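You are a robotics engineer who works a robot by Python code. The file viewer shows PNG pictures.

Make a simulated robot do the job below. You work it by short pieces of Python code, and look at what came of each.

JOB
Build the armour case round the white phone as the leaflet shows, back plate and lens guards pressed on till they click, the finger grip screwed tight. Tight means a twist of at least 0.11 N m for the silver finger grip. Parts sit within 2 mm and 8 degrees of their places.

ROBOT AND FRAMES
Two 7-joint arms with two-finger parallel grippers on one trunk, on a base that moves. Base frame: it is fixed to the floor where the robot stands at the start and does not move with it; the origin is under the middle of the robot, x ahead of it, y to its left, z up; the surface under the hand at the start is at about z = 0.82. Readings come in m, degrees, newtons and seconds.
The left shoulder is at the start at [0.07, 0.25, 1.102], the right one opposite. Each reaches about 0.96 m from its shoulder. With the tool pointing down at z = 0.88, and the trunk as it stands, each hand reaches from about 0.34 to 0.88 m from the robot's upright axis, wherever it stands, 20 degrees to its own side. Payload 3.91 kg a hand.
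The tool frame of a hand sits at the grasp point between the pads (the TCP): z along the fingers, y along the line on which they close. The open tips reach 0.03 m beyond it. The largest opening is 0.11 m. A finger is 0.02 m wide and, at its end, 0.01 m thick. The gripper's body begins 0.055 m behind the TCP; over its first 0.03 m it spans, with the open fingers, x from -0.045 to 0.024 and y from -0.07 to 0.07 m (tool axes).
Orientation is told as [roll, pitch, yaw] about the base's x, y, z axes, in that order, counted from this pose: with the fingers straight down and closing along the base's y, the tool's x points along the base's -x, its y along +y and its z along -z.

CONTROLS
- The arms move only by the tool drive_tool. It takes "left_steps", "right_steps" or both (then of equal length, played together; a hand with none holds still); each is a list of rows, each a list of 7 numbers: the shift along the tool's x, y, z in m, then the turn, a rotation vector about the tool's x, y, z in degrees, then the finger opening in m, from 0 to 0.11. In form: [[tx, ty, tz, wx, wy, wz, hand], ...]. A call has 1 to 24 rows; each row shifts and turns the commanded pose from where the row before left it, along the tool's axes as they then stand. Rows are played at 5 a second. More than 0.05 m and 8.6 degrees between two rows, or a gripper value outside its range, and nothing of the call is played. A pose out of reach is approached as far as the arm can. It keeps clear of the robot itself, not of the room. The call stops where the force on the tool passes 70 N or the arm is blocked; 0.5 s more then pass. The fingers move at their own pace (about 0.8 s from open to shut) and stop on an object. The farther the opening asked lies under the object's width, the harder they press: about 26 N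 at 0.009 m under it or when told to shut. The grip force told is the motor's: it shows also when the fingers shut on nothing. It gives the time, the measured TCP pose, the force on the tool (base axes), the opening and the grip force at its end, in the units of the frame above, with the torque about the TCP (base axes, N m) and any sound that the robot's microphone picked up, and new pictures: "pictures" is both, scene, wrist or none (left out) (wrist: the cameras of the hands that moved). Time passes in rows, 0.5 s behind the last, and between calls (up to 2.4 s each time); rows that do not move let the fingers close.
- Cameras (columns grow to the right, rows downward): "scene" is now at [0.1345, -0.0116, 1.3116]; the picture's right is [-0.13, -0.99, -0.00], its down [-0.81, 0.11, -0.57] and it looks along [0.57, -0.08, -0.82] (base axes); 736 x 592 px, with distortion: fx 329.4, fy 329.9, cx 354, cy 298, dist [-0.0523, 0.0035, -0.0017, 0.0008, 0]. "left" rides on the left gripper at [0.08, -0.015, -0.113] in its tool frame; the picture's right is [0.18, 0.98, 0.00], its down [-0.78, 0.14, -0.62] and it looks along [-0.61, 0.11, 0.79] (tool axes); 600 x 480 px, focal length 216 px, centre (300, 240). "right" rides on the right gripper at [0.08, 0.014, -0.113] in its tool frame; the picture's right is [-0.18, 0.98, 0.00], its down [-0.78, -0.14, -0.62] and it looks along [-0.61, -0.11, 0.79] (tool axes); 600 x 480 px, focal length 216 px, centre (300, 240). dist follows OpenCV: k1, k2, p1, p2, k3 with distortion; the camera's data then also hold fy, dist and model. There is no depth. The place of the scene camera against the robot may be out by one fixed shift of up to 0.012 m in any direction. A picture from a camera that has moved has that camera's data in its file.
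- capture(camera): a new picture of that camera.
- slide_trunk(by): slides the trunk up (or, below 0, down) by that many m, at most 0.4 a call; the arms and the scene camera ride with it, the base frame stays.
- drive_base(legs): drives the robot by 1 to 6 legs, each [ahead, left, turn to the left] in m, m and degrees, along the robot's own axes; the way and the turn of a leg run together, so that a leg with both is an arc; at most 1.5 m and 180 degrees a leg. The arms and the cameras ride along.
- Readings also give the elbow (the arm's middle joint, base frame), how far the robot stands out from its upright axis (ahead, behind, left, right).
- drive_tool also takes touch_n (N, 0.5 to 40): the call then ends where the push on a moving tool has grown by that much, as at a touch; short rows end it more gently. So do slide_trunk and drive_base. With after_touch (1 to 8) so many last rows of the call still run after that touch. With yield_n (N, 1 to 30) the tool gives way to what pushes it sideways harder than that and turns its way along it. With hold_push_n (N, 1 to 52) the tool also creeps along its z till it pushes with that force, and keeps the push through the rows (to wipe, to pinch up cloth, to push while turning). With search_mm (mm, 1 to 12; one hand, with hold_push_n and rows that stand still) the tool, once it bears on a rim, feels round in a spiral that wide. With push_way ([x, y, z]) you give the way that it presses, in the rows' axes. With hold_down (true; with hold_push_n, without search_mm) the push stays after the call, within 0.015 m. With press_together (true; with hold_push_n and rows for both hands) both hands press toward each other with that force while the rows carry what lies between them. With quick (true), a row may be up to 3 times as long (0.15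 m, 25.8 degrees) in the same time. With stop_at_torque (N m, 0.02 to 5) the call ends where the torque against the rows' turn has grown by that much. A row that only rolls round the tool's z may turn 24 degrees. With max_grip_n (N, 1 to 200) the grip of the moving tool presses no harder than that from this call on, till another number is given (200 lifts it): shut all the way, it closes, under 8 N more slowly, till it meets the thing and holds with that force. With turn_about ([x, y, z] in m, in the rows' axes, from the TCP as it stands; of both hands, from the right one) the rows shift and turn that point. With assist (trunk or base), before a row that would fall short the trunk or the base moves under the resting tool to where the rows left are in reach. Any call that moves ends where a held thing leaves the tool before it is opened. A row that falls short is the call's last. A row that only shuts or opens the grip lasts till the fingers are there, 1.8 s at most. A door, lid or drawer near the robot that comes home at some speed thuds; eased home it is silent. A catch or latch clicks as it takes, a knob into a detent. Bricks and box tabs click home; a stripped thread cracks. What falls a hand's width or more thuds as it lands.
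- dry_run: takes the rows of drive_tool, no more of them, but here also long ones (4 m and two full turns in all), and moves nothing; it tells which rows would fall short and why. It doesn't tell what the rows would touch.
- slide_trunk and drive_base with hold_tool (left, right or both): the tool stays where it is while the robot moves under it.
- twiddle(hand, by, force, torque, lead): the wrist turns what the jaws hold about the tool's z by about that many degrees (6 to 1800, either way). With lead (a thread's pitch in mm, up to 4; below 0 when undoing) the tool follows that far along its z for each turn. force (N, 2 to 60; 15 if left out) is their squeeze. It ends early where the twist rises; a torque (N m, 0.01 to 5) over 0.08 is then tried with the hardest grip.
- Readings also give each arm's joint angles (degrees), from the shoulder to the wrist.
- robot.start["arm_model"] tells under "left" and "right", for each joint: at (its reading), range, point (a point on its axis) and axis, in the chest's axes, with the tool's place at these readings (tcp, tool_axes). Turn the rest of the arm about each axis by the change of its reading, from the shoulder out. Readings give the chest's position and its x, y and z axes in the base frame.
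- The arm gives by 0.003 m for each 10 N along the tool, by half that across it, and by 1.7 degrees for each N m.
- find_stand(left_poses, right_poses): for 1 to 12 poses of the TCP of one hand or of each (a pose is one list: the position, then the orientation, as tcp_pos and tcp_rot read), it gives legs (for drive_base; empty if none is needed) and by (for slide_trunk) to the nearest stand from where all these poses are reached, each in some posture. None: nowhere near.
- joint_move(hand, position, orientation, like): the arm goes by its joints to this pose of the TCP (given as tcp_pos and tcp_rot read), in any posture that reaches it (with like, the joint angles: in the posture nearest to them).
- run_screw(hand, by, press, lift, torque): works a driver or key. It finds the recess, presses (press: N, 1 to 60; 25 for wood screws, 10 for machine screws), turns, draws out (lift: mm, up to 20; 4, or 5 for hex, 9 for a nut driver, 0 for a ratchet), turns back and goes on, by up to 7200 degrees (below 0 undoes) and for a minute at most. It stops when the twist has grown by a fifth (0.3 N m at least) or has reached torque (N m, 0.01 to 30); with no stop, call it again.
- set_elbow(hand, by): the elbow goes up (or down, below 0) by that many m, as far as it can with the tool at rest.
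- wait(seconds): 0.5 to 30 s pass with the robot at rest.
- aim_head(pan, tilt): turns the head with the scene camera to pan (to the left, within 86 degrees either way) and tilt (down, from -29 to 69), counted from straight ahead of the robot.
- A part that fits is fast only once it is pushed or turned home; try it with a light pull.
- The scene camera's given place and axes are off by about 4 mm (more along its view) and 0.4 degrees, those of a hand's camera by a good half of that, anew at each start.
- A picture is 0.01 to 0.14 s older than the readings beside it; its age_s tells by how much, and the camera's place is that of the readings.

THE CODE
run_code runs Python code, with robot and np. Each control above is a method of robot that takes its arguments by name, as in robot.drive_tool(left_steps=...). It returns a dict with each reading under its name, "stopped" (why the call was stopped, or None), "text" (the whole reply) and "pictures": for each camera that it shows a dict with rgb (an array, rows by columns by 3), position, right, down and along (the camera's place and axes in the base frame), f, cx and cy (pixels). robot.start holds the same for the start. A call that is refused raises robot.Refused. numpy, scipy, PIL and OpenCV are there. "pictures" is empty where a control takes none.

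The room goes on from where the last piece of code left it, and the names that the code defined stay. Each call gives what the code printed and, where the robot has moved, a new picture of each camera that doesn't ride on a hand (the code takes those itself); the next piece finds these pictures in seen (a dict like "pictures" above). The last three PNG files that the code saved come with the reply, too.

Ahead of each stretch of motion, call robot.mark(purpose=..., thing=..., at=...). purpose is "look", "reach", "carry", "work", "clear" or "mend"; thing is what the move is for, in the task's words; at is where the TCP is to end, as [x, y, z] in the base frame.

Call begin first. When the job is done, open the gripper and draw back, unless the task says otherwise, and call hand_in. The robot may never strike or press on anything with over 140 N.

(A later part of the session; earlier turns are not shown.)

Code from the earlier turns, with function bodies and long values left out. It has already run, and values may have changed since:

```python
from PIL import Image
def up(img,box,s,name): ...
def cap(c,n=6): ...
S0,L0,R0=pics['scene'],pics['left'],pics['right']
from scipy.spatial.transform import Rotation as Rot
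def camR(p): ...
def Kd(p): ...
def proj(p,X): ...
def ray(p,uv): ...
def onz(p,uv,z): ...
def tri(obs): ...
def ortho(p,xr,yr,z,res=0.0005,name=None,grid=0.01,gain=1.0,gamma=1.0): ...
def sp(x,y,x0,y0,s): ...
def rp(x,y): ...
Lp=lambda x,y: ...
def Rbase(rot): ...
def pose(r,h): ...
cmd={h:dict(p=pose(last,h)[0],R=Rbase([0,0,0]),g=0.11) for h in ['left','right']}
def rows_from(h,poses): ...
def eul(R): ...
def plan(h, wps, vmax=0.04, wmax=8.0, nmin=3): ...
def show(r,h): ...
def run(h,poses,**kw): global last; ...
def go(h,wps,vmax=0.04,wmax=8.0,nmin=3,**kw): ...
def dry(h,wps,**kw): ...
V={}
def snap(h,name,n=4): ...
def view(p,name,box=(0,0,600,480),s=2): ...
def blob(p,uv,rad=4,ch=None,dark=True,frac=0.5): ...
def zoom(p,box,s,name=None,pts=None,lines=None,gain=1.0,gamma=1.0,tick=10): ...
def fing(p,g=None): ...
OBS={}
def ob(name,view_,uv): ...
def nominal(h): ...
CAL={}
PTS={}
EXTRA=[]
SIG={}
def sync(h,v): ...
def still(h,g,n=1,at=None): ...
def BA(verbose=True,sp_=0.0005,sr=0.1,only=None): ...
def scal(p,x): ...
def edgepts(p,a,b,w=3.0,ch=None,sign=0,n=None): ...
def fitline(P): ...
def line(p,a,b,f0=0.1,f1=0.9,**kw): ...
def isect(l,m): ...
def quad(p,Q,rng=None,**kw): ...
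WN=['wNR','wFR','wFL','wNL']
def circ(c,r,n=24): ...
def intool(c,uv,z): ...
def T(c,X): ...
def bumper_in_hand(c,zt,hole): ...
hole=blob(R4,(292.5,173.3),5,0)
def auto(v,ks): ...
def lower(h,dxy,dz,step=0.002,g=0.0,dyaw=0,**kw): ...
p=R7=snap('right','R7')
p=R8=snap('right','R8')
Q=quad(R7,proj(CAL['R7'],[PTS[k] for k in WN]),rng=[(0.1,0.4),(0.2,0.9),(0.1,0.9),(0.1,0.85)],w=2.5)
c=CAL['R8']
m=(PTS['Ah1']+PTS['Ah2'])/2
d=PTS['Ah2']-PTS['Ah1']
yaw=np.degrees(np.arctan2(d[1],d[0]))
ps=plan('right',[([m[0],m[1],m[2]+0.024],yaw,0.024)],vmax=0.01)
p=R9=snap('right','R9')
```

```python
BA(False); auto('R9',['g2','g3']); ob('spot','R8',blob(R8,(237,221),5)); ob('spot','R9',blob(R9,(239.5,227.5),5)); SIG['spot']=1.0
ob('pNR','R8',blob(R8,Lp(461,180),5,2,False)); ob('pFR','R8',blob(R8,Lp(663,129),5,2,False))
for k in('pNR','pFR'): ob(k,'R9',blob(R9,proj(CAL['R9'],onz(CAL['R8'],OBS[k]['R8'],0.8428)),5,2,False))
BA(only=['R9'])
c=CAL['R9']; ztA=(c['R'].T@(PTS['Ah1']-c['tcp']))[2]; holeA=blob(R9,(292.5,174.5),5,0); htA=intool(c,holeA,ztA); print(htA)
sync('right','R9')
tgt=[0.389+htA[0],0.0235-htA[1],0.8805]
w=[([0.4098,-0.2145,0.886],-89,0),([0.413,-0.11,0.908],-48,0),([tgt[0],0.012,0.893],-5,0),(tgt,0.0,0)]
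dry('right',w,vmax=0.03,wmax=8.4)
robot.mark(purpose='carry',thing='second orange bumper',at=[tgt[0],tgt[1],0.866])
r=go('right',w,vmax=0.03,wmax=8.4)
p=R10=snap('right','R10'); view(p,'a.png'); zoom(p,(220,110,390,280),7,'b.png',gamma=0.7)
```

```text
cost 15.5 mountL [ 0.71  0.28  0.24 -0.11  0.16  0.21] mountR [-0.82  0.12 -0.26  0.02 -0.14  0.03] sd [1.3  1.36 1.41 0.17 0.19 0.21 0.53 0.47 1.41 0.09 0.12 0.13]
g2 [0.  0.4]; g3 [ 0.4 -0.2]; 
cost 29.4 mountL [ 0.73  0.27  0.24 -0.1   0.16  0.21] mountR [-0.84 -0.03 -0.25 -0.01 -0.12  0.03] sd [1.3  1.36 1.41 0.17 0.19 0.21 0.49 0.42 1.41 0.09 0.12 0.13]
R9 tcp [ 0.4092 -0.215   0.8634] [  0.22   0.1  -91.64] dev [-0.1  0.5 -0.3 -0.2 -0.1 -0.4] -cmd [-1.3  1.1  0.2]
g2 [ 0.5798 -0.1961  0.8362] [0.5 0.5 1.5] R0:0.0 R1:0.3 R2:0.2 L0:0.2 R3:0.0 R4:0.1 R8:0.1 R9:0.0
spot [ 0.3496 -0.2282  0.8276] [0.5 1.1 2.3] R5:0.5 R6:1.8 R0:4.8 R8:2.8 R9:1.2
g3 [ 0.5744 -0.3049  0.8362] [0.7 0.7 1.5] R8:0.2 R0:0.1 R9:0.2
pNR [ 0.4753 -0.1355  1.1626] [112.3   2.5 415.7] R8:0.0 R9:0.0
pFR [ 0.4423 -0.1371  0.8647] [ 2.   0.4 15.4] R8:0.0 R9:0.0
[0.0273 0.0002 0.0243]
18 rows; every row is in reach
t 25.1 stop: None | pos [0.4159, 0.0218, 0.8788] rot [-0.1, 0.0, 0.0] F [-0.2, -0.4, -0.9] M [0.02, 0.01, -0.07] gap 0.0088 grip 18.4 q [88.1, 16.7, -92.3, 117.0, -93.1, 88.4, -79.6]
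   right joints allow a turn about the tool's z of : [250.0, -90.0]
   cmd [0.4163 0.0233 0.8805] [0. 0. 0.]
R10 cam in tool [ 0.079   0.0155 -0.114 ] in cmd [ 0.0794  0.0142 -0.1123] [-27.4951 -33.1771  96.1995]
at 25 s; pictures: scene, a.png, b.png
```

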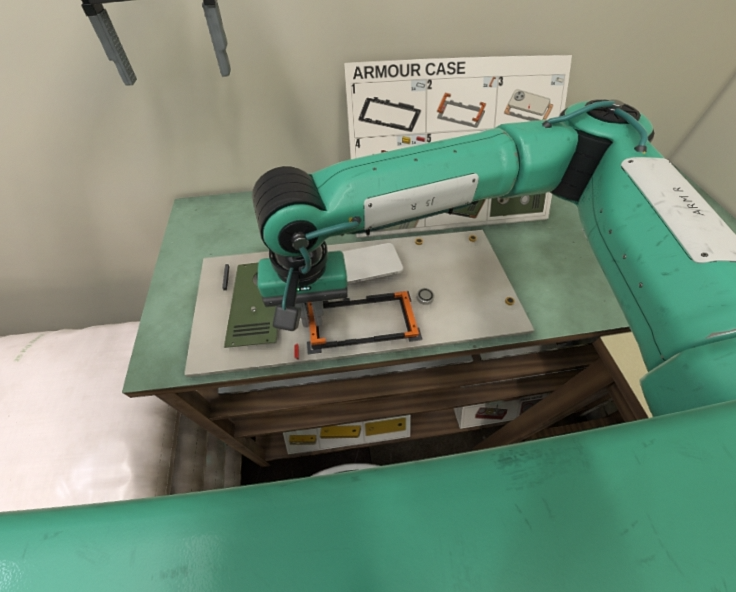

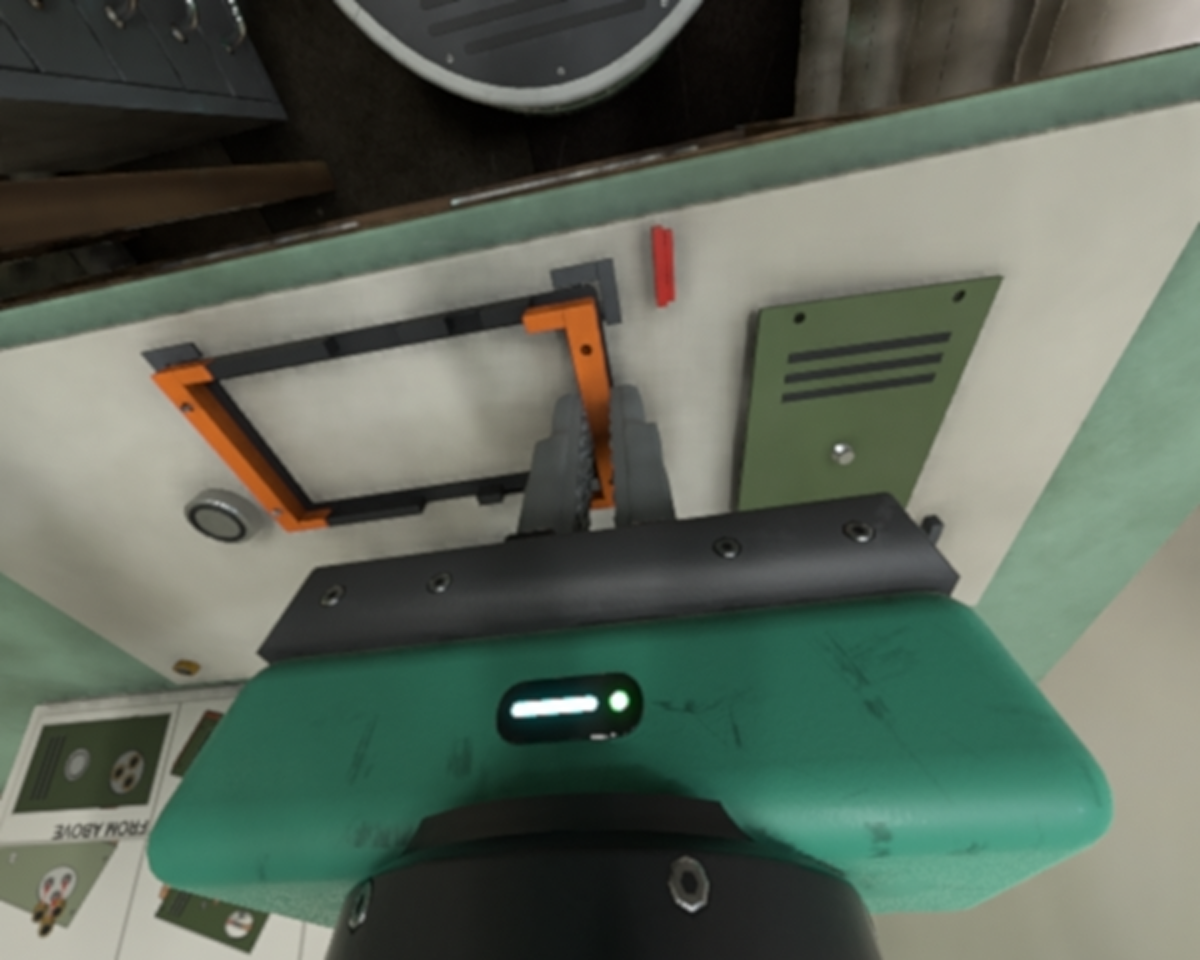

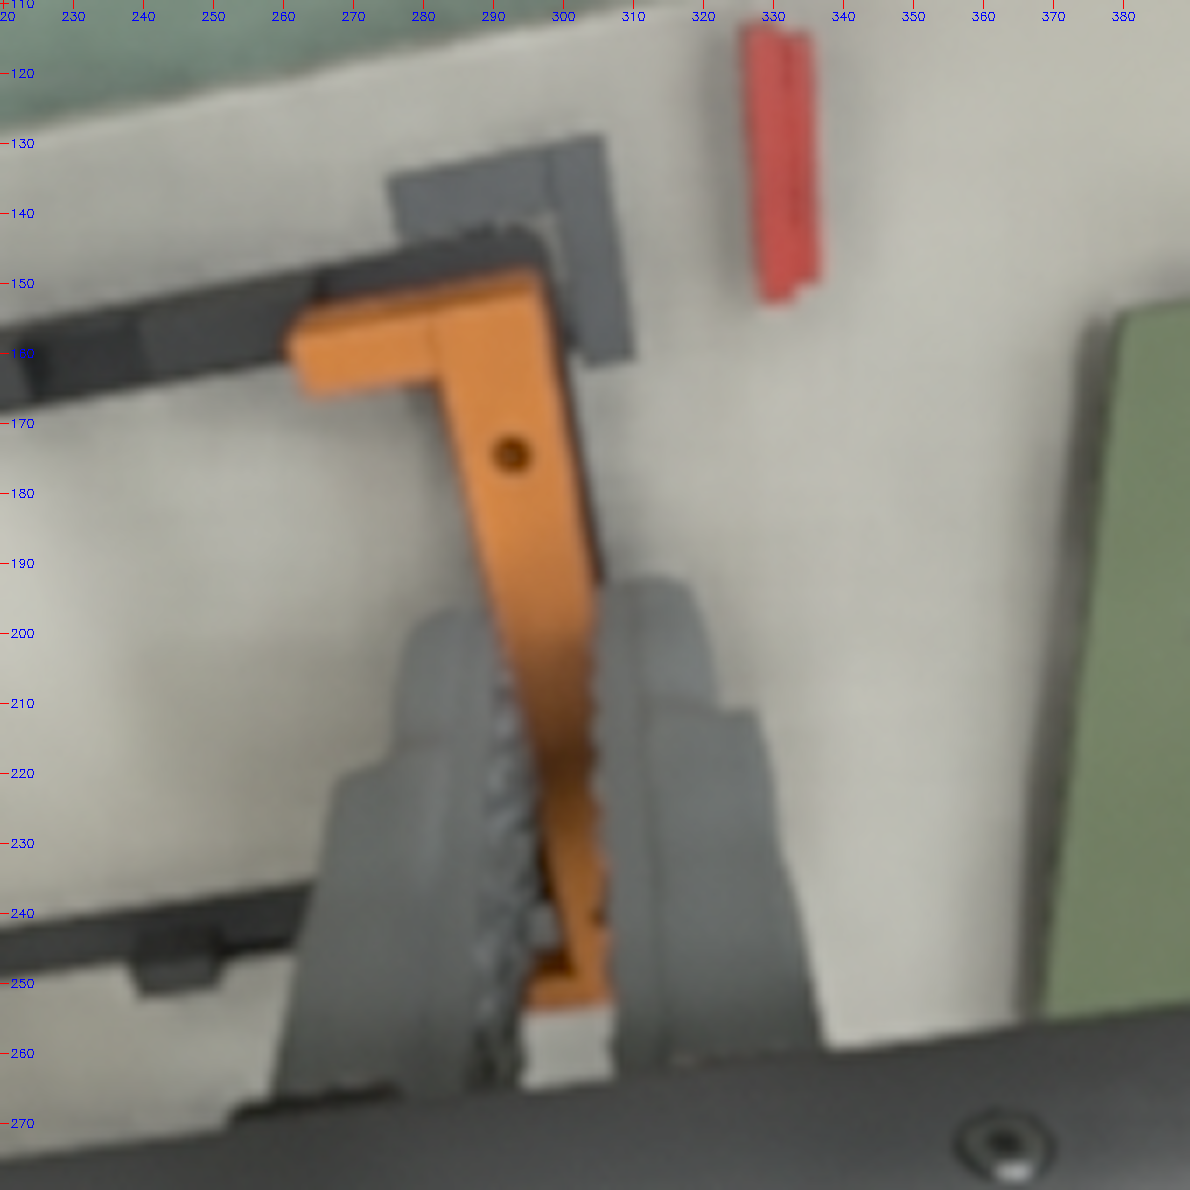

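```python
for k in('spot','pNR','pFR'): OBS.pop(k); PTS.pop(k,None)
def corner(c,uv,d1,d2,w=2,**kw):
    uv=np.array(uv,float)
    return isect(line(c,uv,d1,0.15,0.9,w=w,**kw),line(c,uv,d2,0.15,0.9,w=w,**kw))
BA(False)
def stopc(v,sx,sy,z=0.8325):
    c=CAL[v]; X=np.array([0.417+sx*0.0482,-0.0567+sy*0.091,z])
    return corner(c,proj(c,X),proj(c,X-[sx*0.019,0,0]),proj(c,X-[0,sy*0.019,0]),w=3)
for v in('R5','R6','R7','R10'):
    q=stopc(v,-1,-1) if v!='R10' else np.array(Lp(142,355)); ob('sNR',v,q); print(v,'NR',q,onz(CAL[v],q,0.8325))
for v in('R6','R7','R10'):
    q=stopc(v,-1,1); ob('sNL',v,q); print(v,'NL',q,onz(CAL[v],q,0.8325))
SIG.update(sNR=0.4,sNL=0.4)
BA(only=['R10'])
def wedge(v,A,B,**kw):
    c=CAL[v]; P=onz(c,edgepts(c,proj(c,A),proj(c,B),**kw),A[2]); l=fitline(P[:,:2]*1000)
    f=lambda X:(np.array(X[:2])*1000-l[:2]*(l[:2]@(np.array(X[:2])*1000)+l[2])).round(2)
    return f(A),f(B)
for v in('R5','R6','R7','R10'): print(v,'near outer',wedge(v,[0.375,-0.11,0.8305],[0.375,-0.002,0.8305],w=2.5),'far inner',wedge(v,[0.450,-0.10,0.8305],[0.450,-0.012,0.8305],w=2.5))
print('right outer',wedge('R5',[0.394,-0.141,0.833],[0.43,-0.141,0.833]))
print('left outer',wedge('R10',[0.394,0.028,0.833],[0.408,0.028,0.833],ch=[0,0,1]),wedge('R6',[0.40,0.028,0.833],[0.436,0.028,0.833]),wedge('R7',[0.40,0.028,0.833],[0.436,0.028,0.833]))
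c=CAL['R7']; print('B seated',T(c,intool(c,hole,0.0245)))
c=CAL['R10']; holeA=blob(R10,(292.5,174.5),5,0); htA=intool(c,holeA,0.0243); print('A',T(c,htA),T(c,htA+[-0.056,0,0]))
```

```text
cost 15.9 mountL [ 0.71  0.26  0.23 -0.1   0.16  0.21] mountR [-0.81  0.02 -0.25  0.01 -0.15  0.02] sd [1.3  1.36 1.41 0.17 0.19 0.21 0.49 0.45 1.41 0.09 0.12 0.13]
R5 NR [308.4472 123.3911] [ 0.3681 -0.1493  0.8325]
R6 NR [269.7351 133.5642] [ 0.3681 -0.148   0.8325]
R7 NR [269.9457 139.3975] [ 0.3678 -0.1477  0.8325]
R10 NR [ 70.75 177.25] [ 0.3693 -0.1486  0.8325]
R6 NL [576.3653  71.7672] [0.3679 0.0354 0.8325]
R7 NL [596.7678  74.545 ] [0.3676 0.036  0.8325]
R10 NL [305.6798 128.2561] [0.368  0.0351 0.8325]
cost 26.4 mountL [ 0.67  0.18  0.24 -0.09  0.15  0.23] mountR [-0.87 -0.07 -0.27 -0.04 -0.14  0.06] sd [1.29 1.35 1.41 0.17 0.19 0.21 0.49 0.45 1.41 0.09 0.12 0.11]
R10 tcp [0.4162 0.0224 0.8791] [-0.1   0.   -0.14] dev [-0.4  0.4 -0.7  0.6 -0.  -1.1] -cmd [-0.1 -0.9 -1.4]
sNR [ 0.3685 -0.1484  0.8313] [0.5 0.5 1.8] R5:1.1 R6:0.2 R7:0.8 R10:0.5
sNL [0.3678 0.0355 0.833 ] [0.5 0.7 1.6] R6:0.6 R7:0.5 R10:0.2
R5 near outer (array([ 375.13, -110.  ]), array([375.16,  -2.  ])) far inner (array([ 450.97, -100.  ]), array([450.92, -12.  ]))
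R6 near outer (array([ 375.15, -110.  ]), array([375.11,  -2.  ])) far inner (array([ 450.94, -100.  ]), array([450.89, -12.  ]))
R7 near outer (array([ 375.25, -110.  ]), array([375.13,  -2.  ])) far inner (array([ 451.15, -100.  ]), array([450.98, -12.  ]))
R10 near outer (array([ 374.61, -110.  ]), array([374.94,  -2.  ])) far inner (array([ 450.4, -100. ]), array([450.54, -12.  ]))
right outer (array([ 394.  , -141.31]), array([ 430.  , -141.29]))
left outer (array([394.  ,  28.42]), array([408.  ,  28.41])) (array([400.  ,  28.88]), array([436.  ,  28.86])) (array([400.  ,  28.85]), array([436.  ,  28.81]))
B seated [ 0.3886 -0.1371  0.8423]
A [0.389  0.0229 0.8548] [0.445  0.0228 0.8548]
at 25 s; pictures: none, as the robot has not moved
```

```python
sync('right','R10')
r=lower('right',(-0.0008,0.0012),0.0145,0.0015,touch_n=4)
p=R11=snap('right','R11'); zoom(p,(220,110,390,280),7,'b.png',gamma=0.7)
```

```text
t 27.6 stop: None | pos [0.4139, 0.0228, 0.867] rot [-0.1, 0.0, 0.1] F [1.3, 1.1, 1.7] M [0.04, 0.01, 0.03] gap 0.0088 grip 18.1 q [87.1, 16.5, -93.4, 117.1, -94.7, 87.7, -79.3]
   right joints allow a turn about the tool's z of : [250.0, -90.0]
   cmd [0.4154 0.0236 0.8646] [-0.0979  0.0029 -0.1433]
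R11 cam in tool [ 0.0798  0.0149 -0.1121] in cmd [ 0.0813  0.0138 -0.1146] [-27.592  -33.1749  96.1322]
at 28 s; pictures: scene, b.png
```

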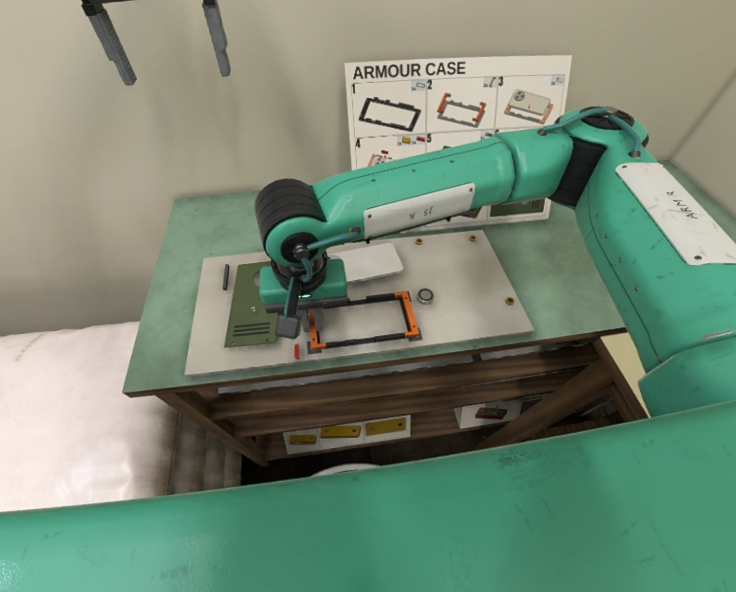

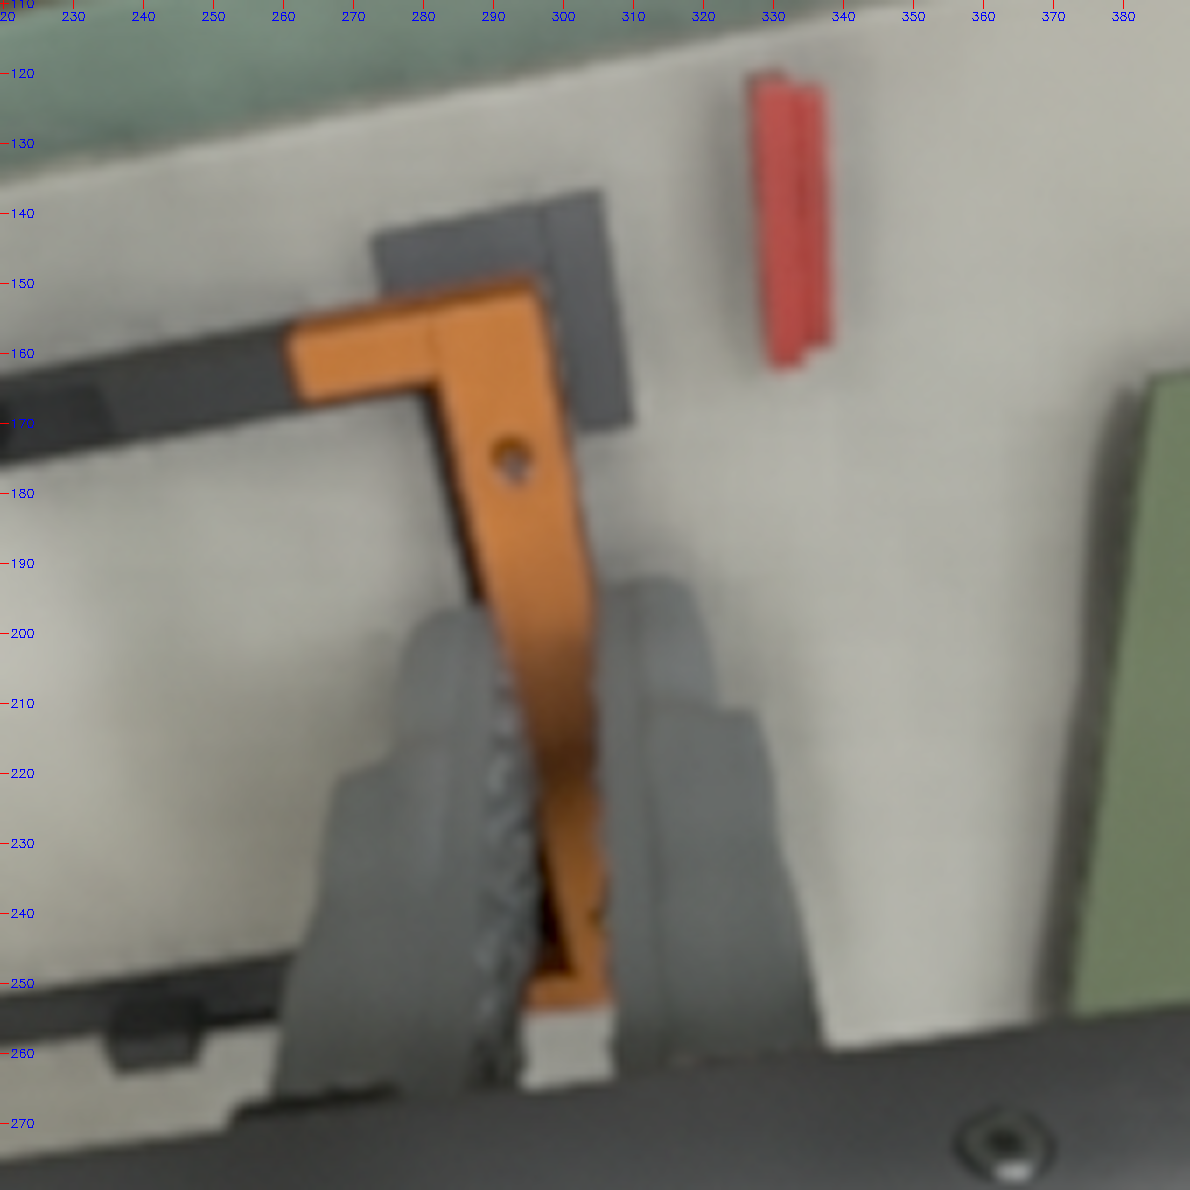

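```python
BA(False)
ims=[ortho(CAL[v],(0.47,0.59),(-0.16,0.02),0.8475,0.0003,None,0.01) for v in('R0','R3','L0','R1','R8','R5')]
Image.fromarray(np.vstack([np.hstack(ims[i:i+2]) for i in(0,2,4)])).save('a.png')
```

```text
cost 26.4 mountL [ 0.67  0.18  0.24 -0.09  0.15  0.23] mountR [-0.87 -0.07 -0.27 -0.04 -0.14  0.06] sd [1.29 1.35 1.41 0.17 0.19 0.21 0.49 0.45 1.41 0.09 0.12 0.11]
at 28 s; pictures: a.png
```

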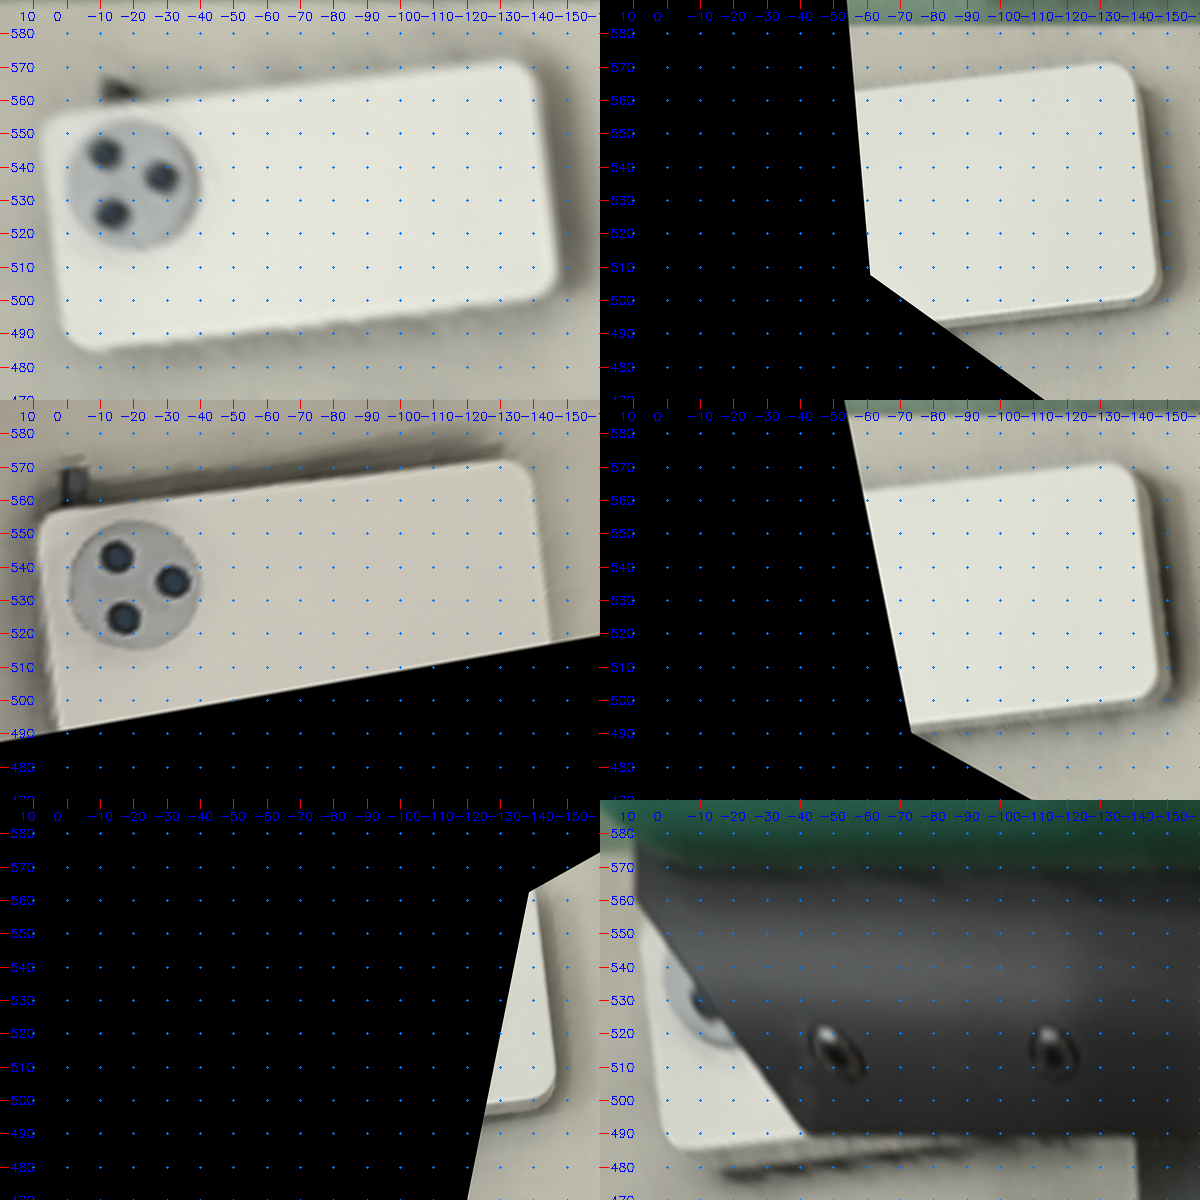

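```python
robot.mark(purpose='clear',thing='second orange bumper',at=[0.415,0.023,0.866])
r=run('right',still('right',0.028))
cmd['right']['p']=cmd['right']['p']+[-0.0005,-0.0003,0.001]
robot.mark(purpose='reach',thing='white phone',at=[0.5286,-0.0692,0.871])
r=go('right',[([0.417,0.022,0.887],-3,0.03),([0.47,-0.022,0.908],-44,0.075),([0.524,-0.066,0.897],-79,0.094),([0.5286,-0.0692,0.885],-83.5,0.094)],vmax=0.03,wmax=8.4)
p=R12=snap('right','R12'); view(p,'a.png')
BA(False)
ortho(CAL['R12'],(0.36,0.60),(-0.17,0.05),0.847,0.00022,'b.png',0.01)
```

```text
t 28.2 stop: None | pos [0.4145, 0.0217, 0.866] rot [-0.1, 0.0, 0.1] F [0.9, 0.0, 0.4] M [-0.01, -0.02, 0.01] gap 0.0279 grip 0.1 q [87.0, 16.6, -93.4, 117.1, -94.7, 87.6, -79.4]
   left_mean force : [-0.11, -0.04, -0.48]
   right_mean force : [0.27, 0.81, -0.07]
   right joints allow a turn about the tool's z of : [250.0, -90.0]
   cmd [0.4154 0.0236 0.8646] [-0.0979  0.0029 -0.1433]
t 31.9 stop: None | pos [0.5291, -0.0691, 0.8857] rot [-0.1, 0.0, -83.2] F [0.3, 0.3, 0.2] M [0.01, 0.01, 0.01] gap 0.0926 grip 0.1 q [88.8, 29.1, -91.2, 107.2, -91.7, 88.5, -18.6]
   right joints allow a turn about the tool's z of : [190.0, -150.0]
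   cmd [ 0.5286 -0.0692  0.885 ] [  0.    0.  -83.5]
R12 cam in tool [ 0.0808  0.0148 -0.1126] in cmd [ 0.0809  0.0151 -0.1133] [-27.5651 -33.2083  96.1612]
cost 26.3 mountL [ 0.67  0.18  0.24 -0.09  0.15  0.23] mountR [-0.87 -0.06 -0.27 -0.05 -0.13  0.05] sd [1.29 1.35 1.41 0.17 0.19 0.21 0.49 0.45 1.41 0.09 0.12 0.11]
at 32 s; pictures: scene, a.png, b.png
```

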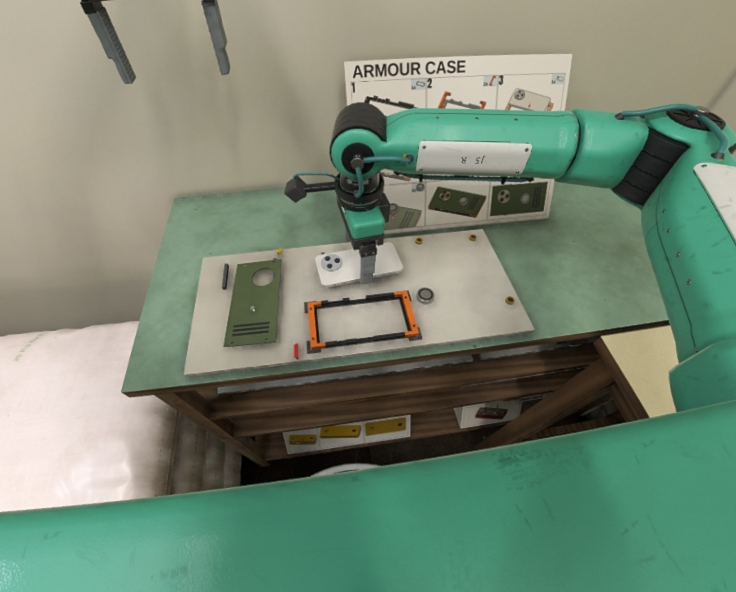

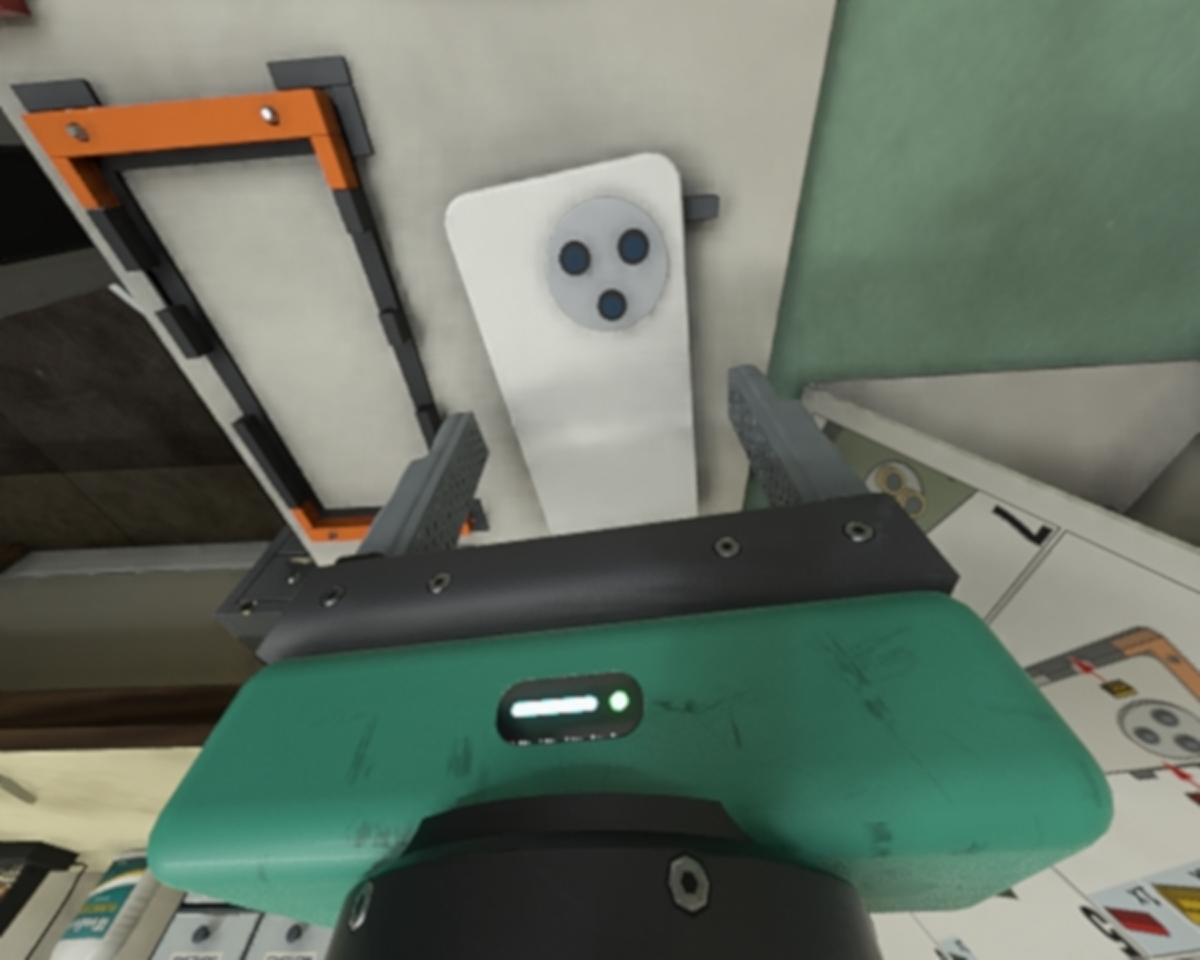

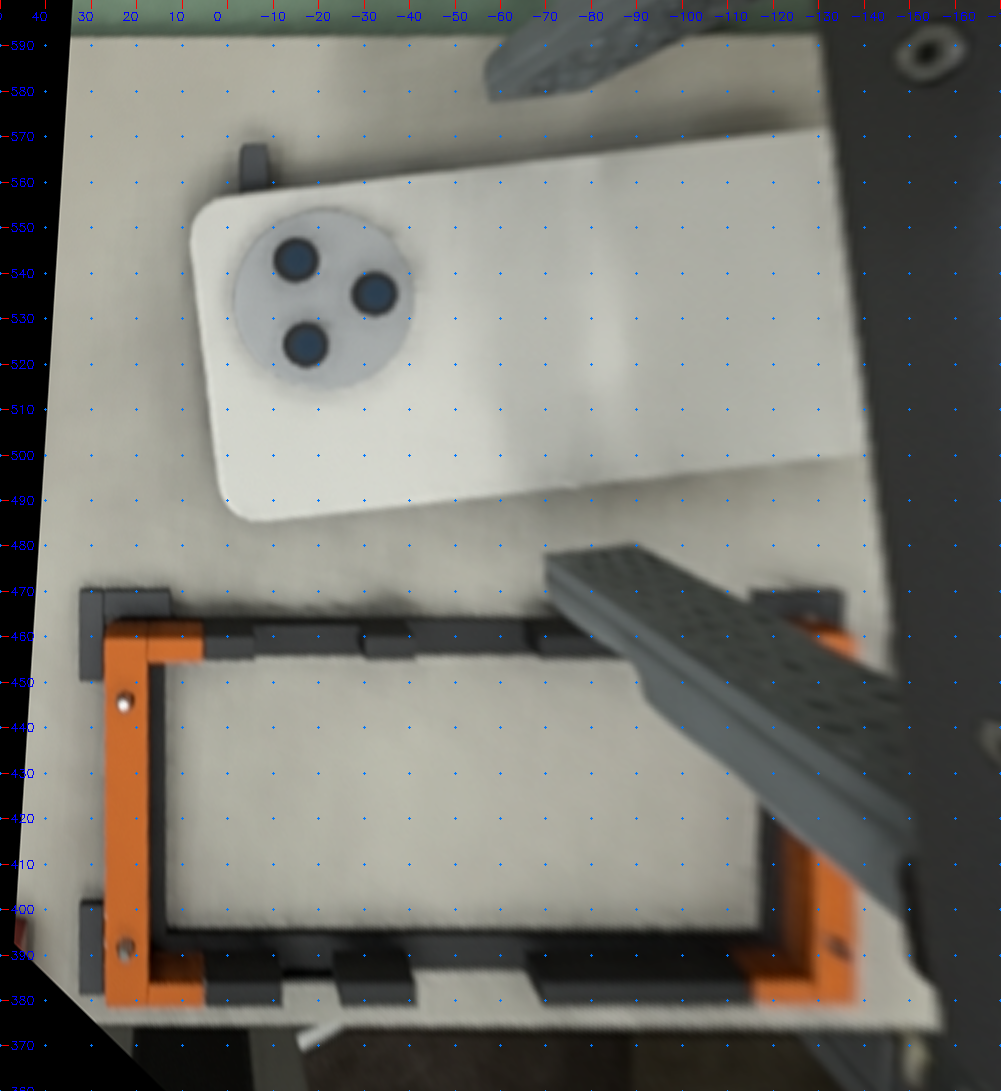

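```python
auto('R12',['lensR','lensF','lensN'])
EXTRA.append(lambda X,C:[(X['lensR'][2]-X[k][2])/0.0001 for k in('lensF','lensN')])
ob('sNL','R12',corner(R12,Lp(10,85),Lp(85,80),Lp(28,112)))
ob('sNL','R11',stopc('R11',-1,1))
ob('pNL','R12',Lp(77,131)); ob('pFL','R12',Lp(268,114)); ob('pNL','R11',(293,176.5)); ob('pNL','R5',(585.5,105.2)); ob('pFL','R5',(541.3,187.3)); SIG.update(pNL=0.7,pFL=0.7,pNR=0.7,pFR=0.7)
ob('pNR','R8',Lp(461,180)); ob('pFR','R8',Lp(663,129)); ob('pNR','R5',(330.5,155.0)); ob('pFR','R5',(337.3,219.4)); ob('pNR','R10',Lp(186,407)); ob('pFR','R10',Lp(274,513)); ob('pNR','R12',Lp(332,536))
BA(only=['R12'])
def ph(u,v,z=0.847,c=(0.5286,-0.0692),a=6.5):
    a=np.radians(a); return [c[0]-u*np.sin(a)+v*np.cos(a),c[1]+u*np.cos(a)+v*np.sin(a),z]
def toph(q,c=(528.6,-69.2),a=6.5):
    a=np.radians(a); d=np.array(q)-c; return np.c_[-d[:,0]*np.sin(a)+d[:,1]*np.cos(a),d[:,0]*np.cos(a)+d[:,1]*np.sin(a)].round(2).tolist()
for v,A,B in [('R12',(0.074,-0.025),(0.074,0.025)),('R12',(0.05,0.0357),(-0.05,0.0357)),('R12',(0.06,-0.0357),(0.02,-0.0357)),('R3',(-0.074,-0.025),(-0.074,0.025)),('R4',(-0.074,-0.025),(-0.074,0.025)),('R8',(-0.074,-0.025),(-0.074,0.015)),('R3',(-0.062,0.0357),(-0.0,0.0357)),('R3',(-0.062,-0.0357),(-0.02,-0.0357)),('R1',(-0.074,-0.025),(-0.074,0.025))]:
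    print(v,toph(wedge(v,ph(*A),ph(*B),w=2)))
c=CAL['R2']; zoom(c,(490,30,600,200),7,'a.png',lines=[proj(c,[ph(-0.074,-0.027,z),ph(-0.074,0.027,z)]) for z in(0.847,0.839)]+[proj(c,[ph(-0.066,-0.0357,z),ph(-0.0,-0.0357,z)]) for z in(0.847,0.839)])
```

```text
lensR [-0.2  0.9]; lensF [-0.2  1. ]; lensN [-0.1  0.9]; 
cost 33.9 mountL [ 0.7   0.02  0.36 -0.09  0.17  0.22] mountR [-0.74 -0.15 -0.39 -0.04 -0.13  0.03] sd [1.28 1.16 1.39 0.17 0.18 0.19 0.44 0.38 1.39 0.07 0.11 0.09]
R12 tcp [ 0.5293 -0.0685  0.8853] [ -0.13   0.   -83.25] dev [ 0.3  0.5 -0.8  0.3 -0.1 -0.3] -cmd [0.7 0.7 0.3]
lensR [ 0.5355 -0.0307  0.8507] [0.4 0.4 1.5] R0:0.0 L0:0.0 R12:0.0
lensF [ 0.5428 -0.0139  0.8507] [0.4 0.4 1.5] R0:0.1 L0:0.0 R12:0.0
lensN [ 0.5246 -0.016   0.8507] [0.4 0.4 1.5] R0:0.0 L0:0.0 R12:0.0
sNL [0.3676 0.035  0.8333] [0.4 0.4 1.5] R6:0.4 R7:0.7 R10:0.1 R12:0.2 R11:0.0
pNL [0.3882 0.0232 0.8432] [0.5 0.5 1.5] R12:0.4 R11:0.3 R5:0.5
pFL [0.4439 0.0233 0.8435] [0.6 0.5 1.6] R12:0.7 R5:1.1
pNR [ 0.3888 -0.1371  0.8432] [0.4 0.4 1.6] R8:0.4 R5:0.5 R10:1.1 R12:0.7
R12 [[74.95, -25.0], [74.97, 25.0]]
R12 [[50.0, 35.91], [-50.0, 36.2]]
R12 [[60.0, -35.8], [20.0, -35.89]]
R3 [[-74.59, -24.99], [-74.4, 25.0]]
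R4 [[-74.68, -24.99], [-74.38, 25.0]]
R8 [[-74.69, -25.0], [-74.57, 15.01]]
R3 [[-62.0, 35.9], [0.0, 35.75]]
R3 [[-62.0, -35.68], [-20.0, -35.73]]
R1 [[-74.85, -24.99], [-74.62, 25.0]]
at 32 s; pictures: a.png
```

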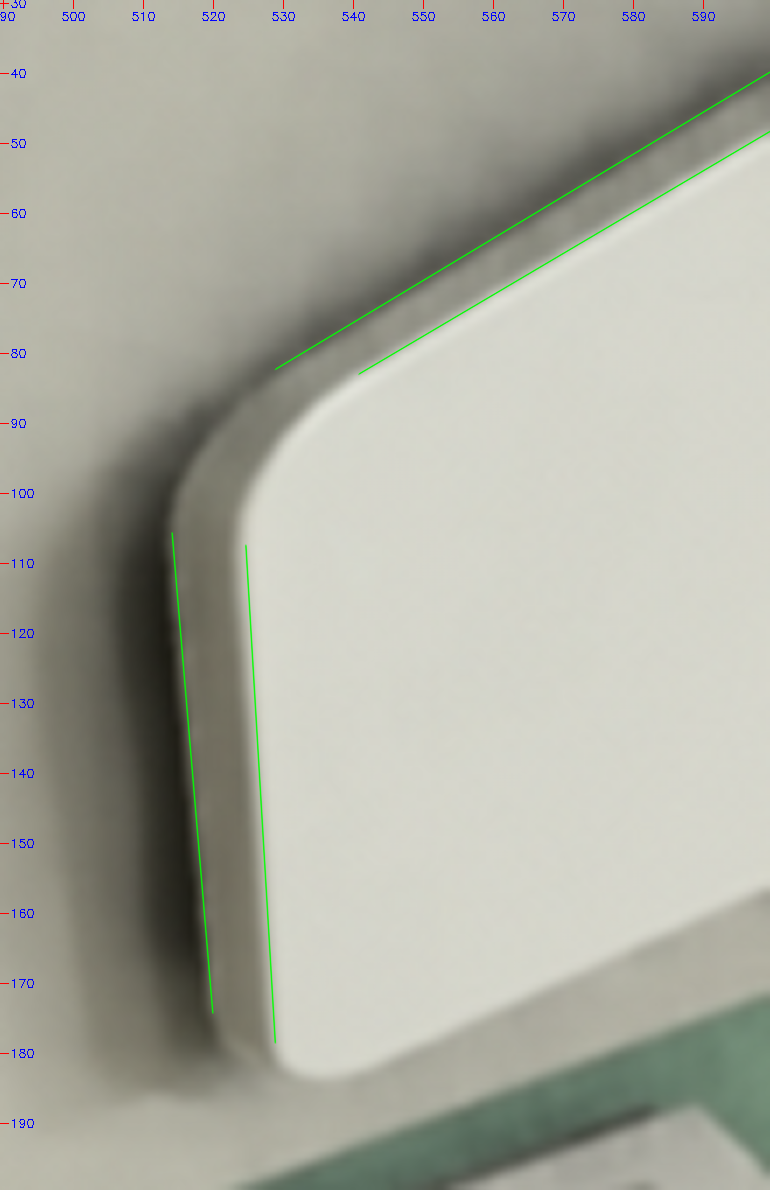

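```python
def sync(h,v,k=0.5):
    cmd[h]['p']=cmd[h]['p']+k*(CAL[v]['tcp']-cmd[h]['p'])
    cmd[h]['R']=Rot.from_rotvec(k*Rot.from_matrix(CAL[v]['R']@cmd[h]['R'].T).as_rotvec()).as_matrix()@cmd[h]['R']
sync('right','R12')
ps=plan('right',[([0.5286,-0.069,0.8708],-83.5,0.084)],vmax=0.01)
r=run('right',ps+still('right',0.0,1,ps[-1]),max_grip_n=25)
p=R13=snap('right','R13'); view(p,'a.png')
```

```text
t 34.0 stop: None | pos [0.529, -0.0677, 0.8692] rot [-0.2, 0.0, -83.3] F [-0.6, 1.3, -1.0] M [0.05, 0.02, 0.01] gap 0.0713 grip 26.2 q [87.6, 28.9, -92.0, 107.0, -92.9, 87.6, -18.6]
   right joints allow a turn about the tool's z of : [190.0, -150.0]
   cmd [ 0.5286 -0.069   0.8708] [  0.    0.  -83.5]
R13 cam in tool [ 0.0807  0.0157 -0.1142] in cmd [ 0.082   0.0164 -0.1125] [-27.6502 -32.9498  96.1486]
at 34 s; pictures: scene, a.png
```

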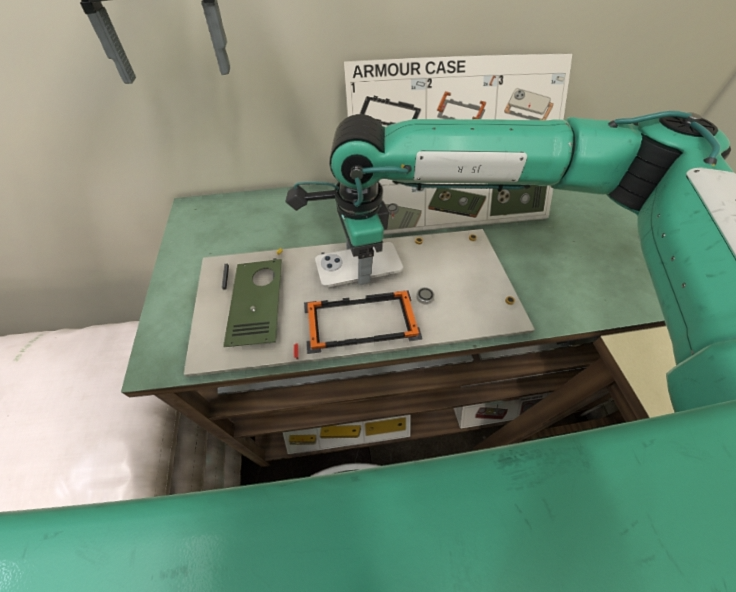

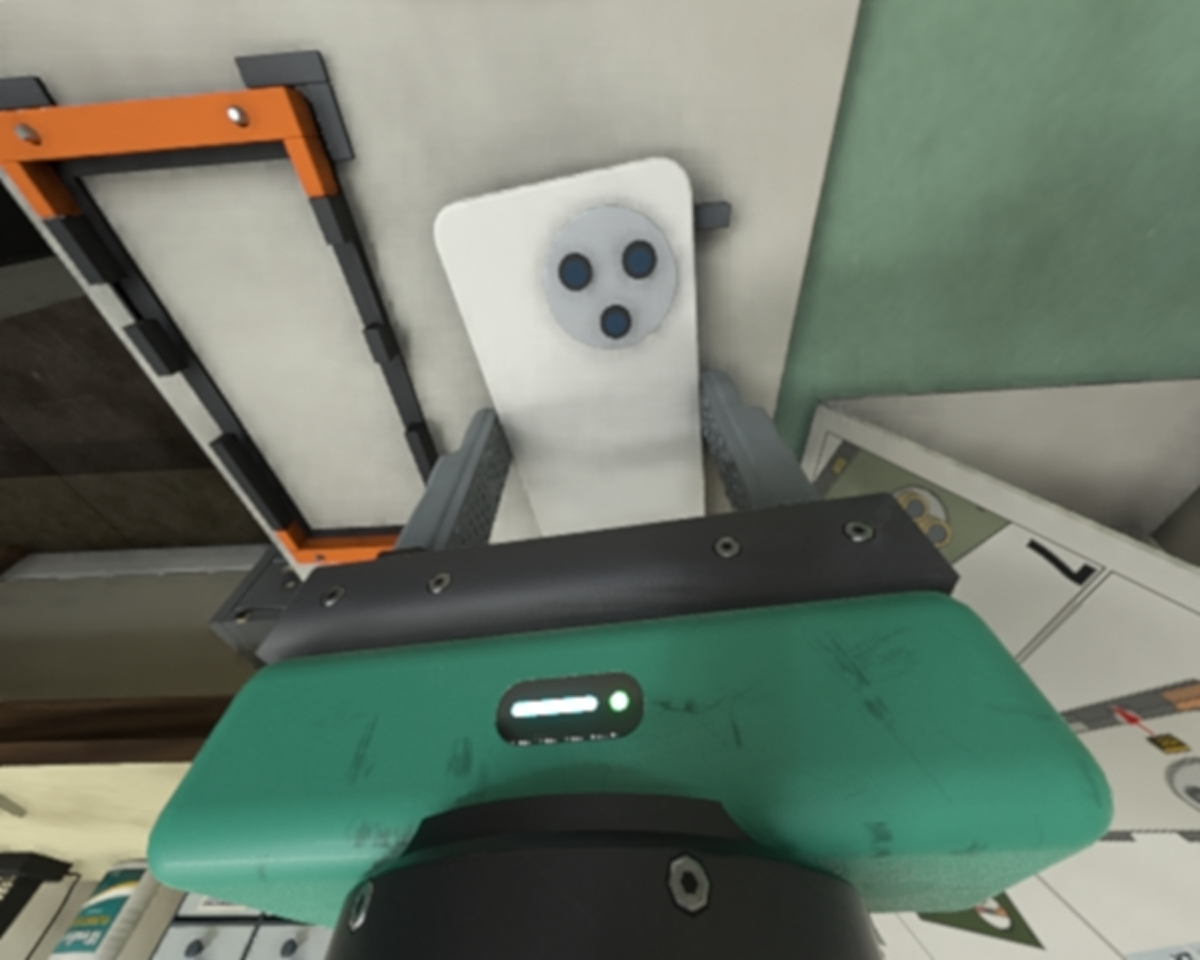

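```python
BA(False)
ob('pNL','R13',Lp(27,133)); ob('pFL','R13',Lp(236,115)); ob('leafc','R13',Lp(818,403)); ob('leafc','R12',Lp(804,386))
for v,a,b,d in[('R12',(345,55),(268,62),(371,150)),('R13',(321,49),(236,58),(353,157))]: ob('sFL',v,corner(V[v],Lp(*a),Lp(*b),Lp(*d)))
SIG['sFL']=0.4
BA(only=['R13'])
LN=['lensR','lensF','lensN']
LP={k:np.r_[np.array(toph([PTS[k][:2]*1000],c=(528.65,-69.02))[0])/1000] for k in LN}; print(LP)
def rigid2(A,B):
    A,B=np.array(A),np.array(B); a,b=A-A.mean(0),B-B.mean(0); th=np.arctan2((a[:,0]*b[:,1]-a[:,1]*b[:,0]).sum(),(a*b).sum()); R=np.array([[np.cos(th),-np.sin(th)],[np.sin(th),np.cos(th)]])
    return B.mean(0)-R@A.mean(0),np.degrees(th),np.sqrt((b*b).sum()/(a*a).sum())
c=CAL['R13']; zl=(c['R'].T@(PTS['lensR']-c['tcp']))[2]; luv=[blob(c,proj(c,PTS[k]),12,0) for k in LN]
pc,pa,ps_=rigid2([LP[k] for k in LN],intool(c,luv,zl)[:,:2]); print(zl,pc,pa,ps_)
sync('right','R13')
tgt=[0.4163-pc[1],-0.0569-pc[0],0.877]
robot.mark(purpose='carry',thing='white phone',at=[tgt[0],tgt[1],0.864])
r=go('right',[([0.524,-0.068,0.888],-84,0),([0.47,-0.062,0.896],-87,0),([tgt[0]+0.005,tgt[1],0.887],-89.7,0),(tgt,-90,0)],vmax=0.02)
p=R14=snap('right','R14'); view(p,'a.png'); zoom(p,(190,50,390,270),5,'b.png',gamma=0.8)
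```

```text
cost 33.9 mountL [ 0.7   0.02  0.36 -0.09  0.17  0.22] mountR [-0.74 -0.15 -0.39 -0.03 -0.13  0.03] sd [1.28 1.16 1.39 0.17 0.18 0.19 0.44 0.38 1.39 0.07 0.11 0.09]
cost 36.6 mountL [ 0.61  0.17  0.17 -0.1   0.15  0.21] mountR [-0.89 -0.12 -0.19 -0.02 -0.13  0.04] sd [1.26 1.16 1.37 0.17 0.18 0.18 0.43 0.37 1.37 0.07 0.11 0.08]
R13 tcp [ 0.5293 -0.0677  0.8702] [ -0.19   0.03 -83.27] dev [-1.  -0.9  0.7  0.   0.3  0. ] -cmd [ 0.7  1.3 -0.6]
leafc [ 0.6182 -0.0776  0.8244] [0.5 0.5 1.5] R0:0.5 L0:0.8 R1:0.1 R2:0.3 R3:0.3 R4:0.1 R13:0.4 R12:0.1
pNL [0.3885 0.0234 0.8427] [0.5 0.4 1.5] R12:0.6 R11:0.3 R5:0.4 R13:0.3
pFL [0.4442 0.0234 0.8431] [0.5 0.4 1.5] R12:0.7 R5:1.2 R13:0.0
sFL [0.4626 0.0361 0.8256] [ 4.7  1.6 10.8] R12:0.1 R13:0.0
{'lensR': array([0.0373, 0.0114]), 'lensF': array([0.0532, 0.0205]), 'lensN': array([0.0531, 0.0022])}
0.019962068006794988 [-0.0014 -0.0003] 0.3508269759962232 0.9971467337009928
t 36.7 stop: None | pos [0.4155, -0.0562, 0.8772] rot [0.0, 0.0, -89.9] F [0.0, 0.2, -1.8] M [-0.03, 0.03, 0.02] gap 0.0713 grip 25.9 q [87.2, 29.1, -91.6, 124.8, -94.0, 89.0, 5.7]
   right joints allow a turn about the tool's z of : [170.0, -170.0]
   cmd [ 0.4166 -0.0555  0.877 ] [  0.   0. -90.]
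R14 cam in tool [ 0.08    0.0148 -0.1121] in cmd [ 0.0793  0.0136 -0.1123] [-27.6185 -33.0397  96.145 ]
at 37 s; pictures: scene, a.png, b.png
```

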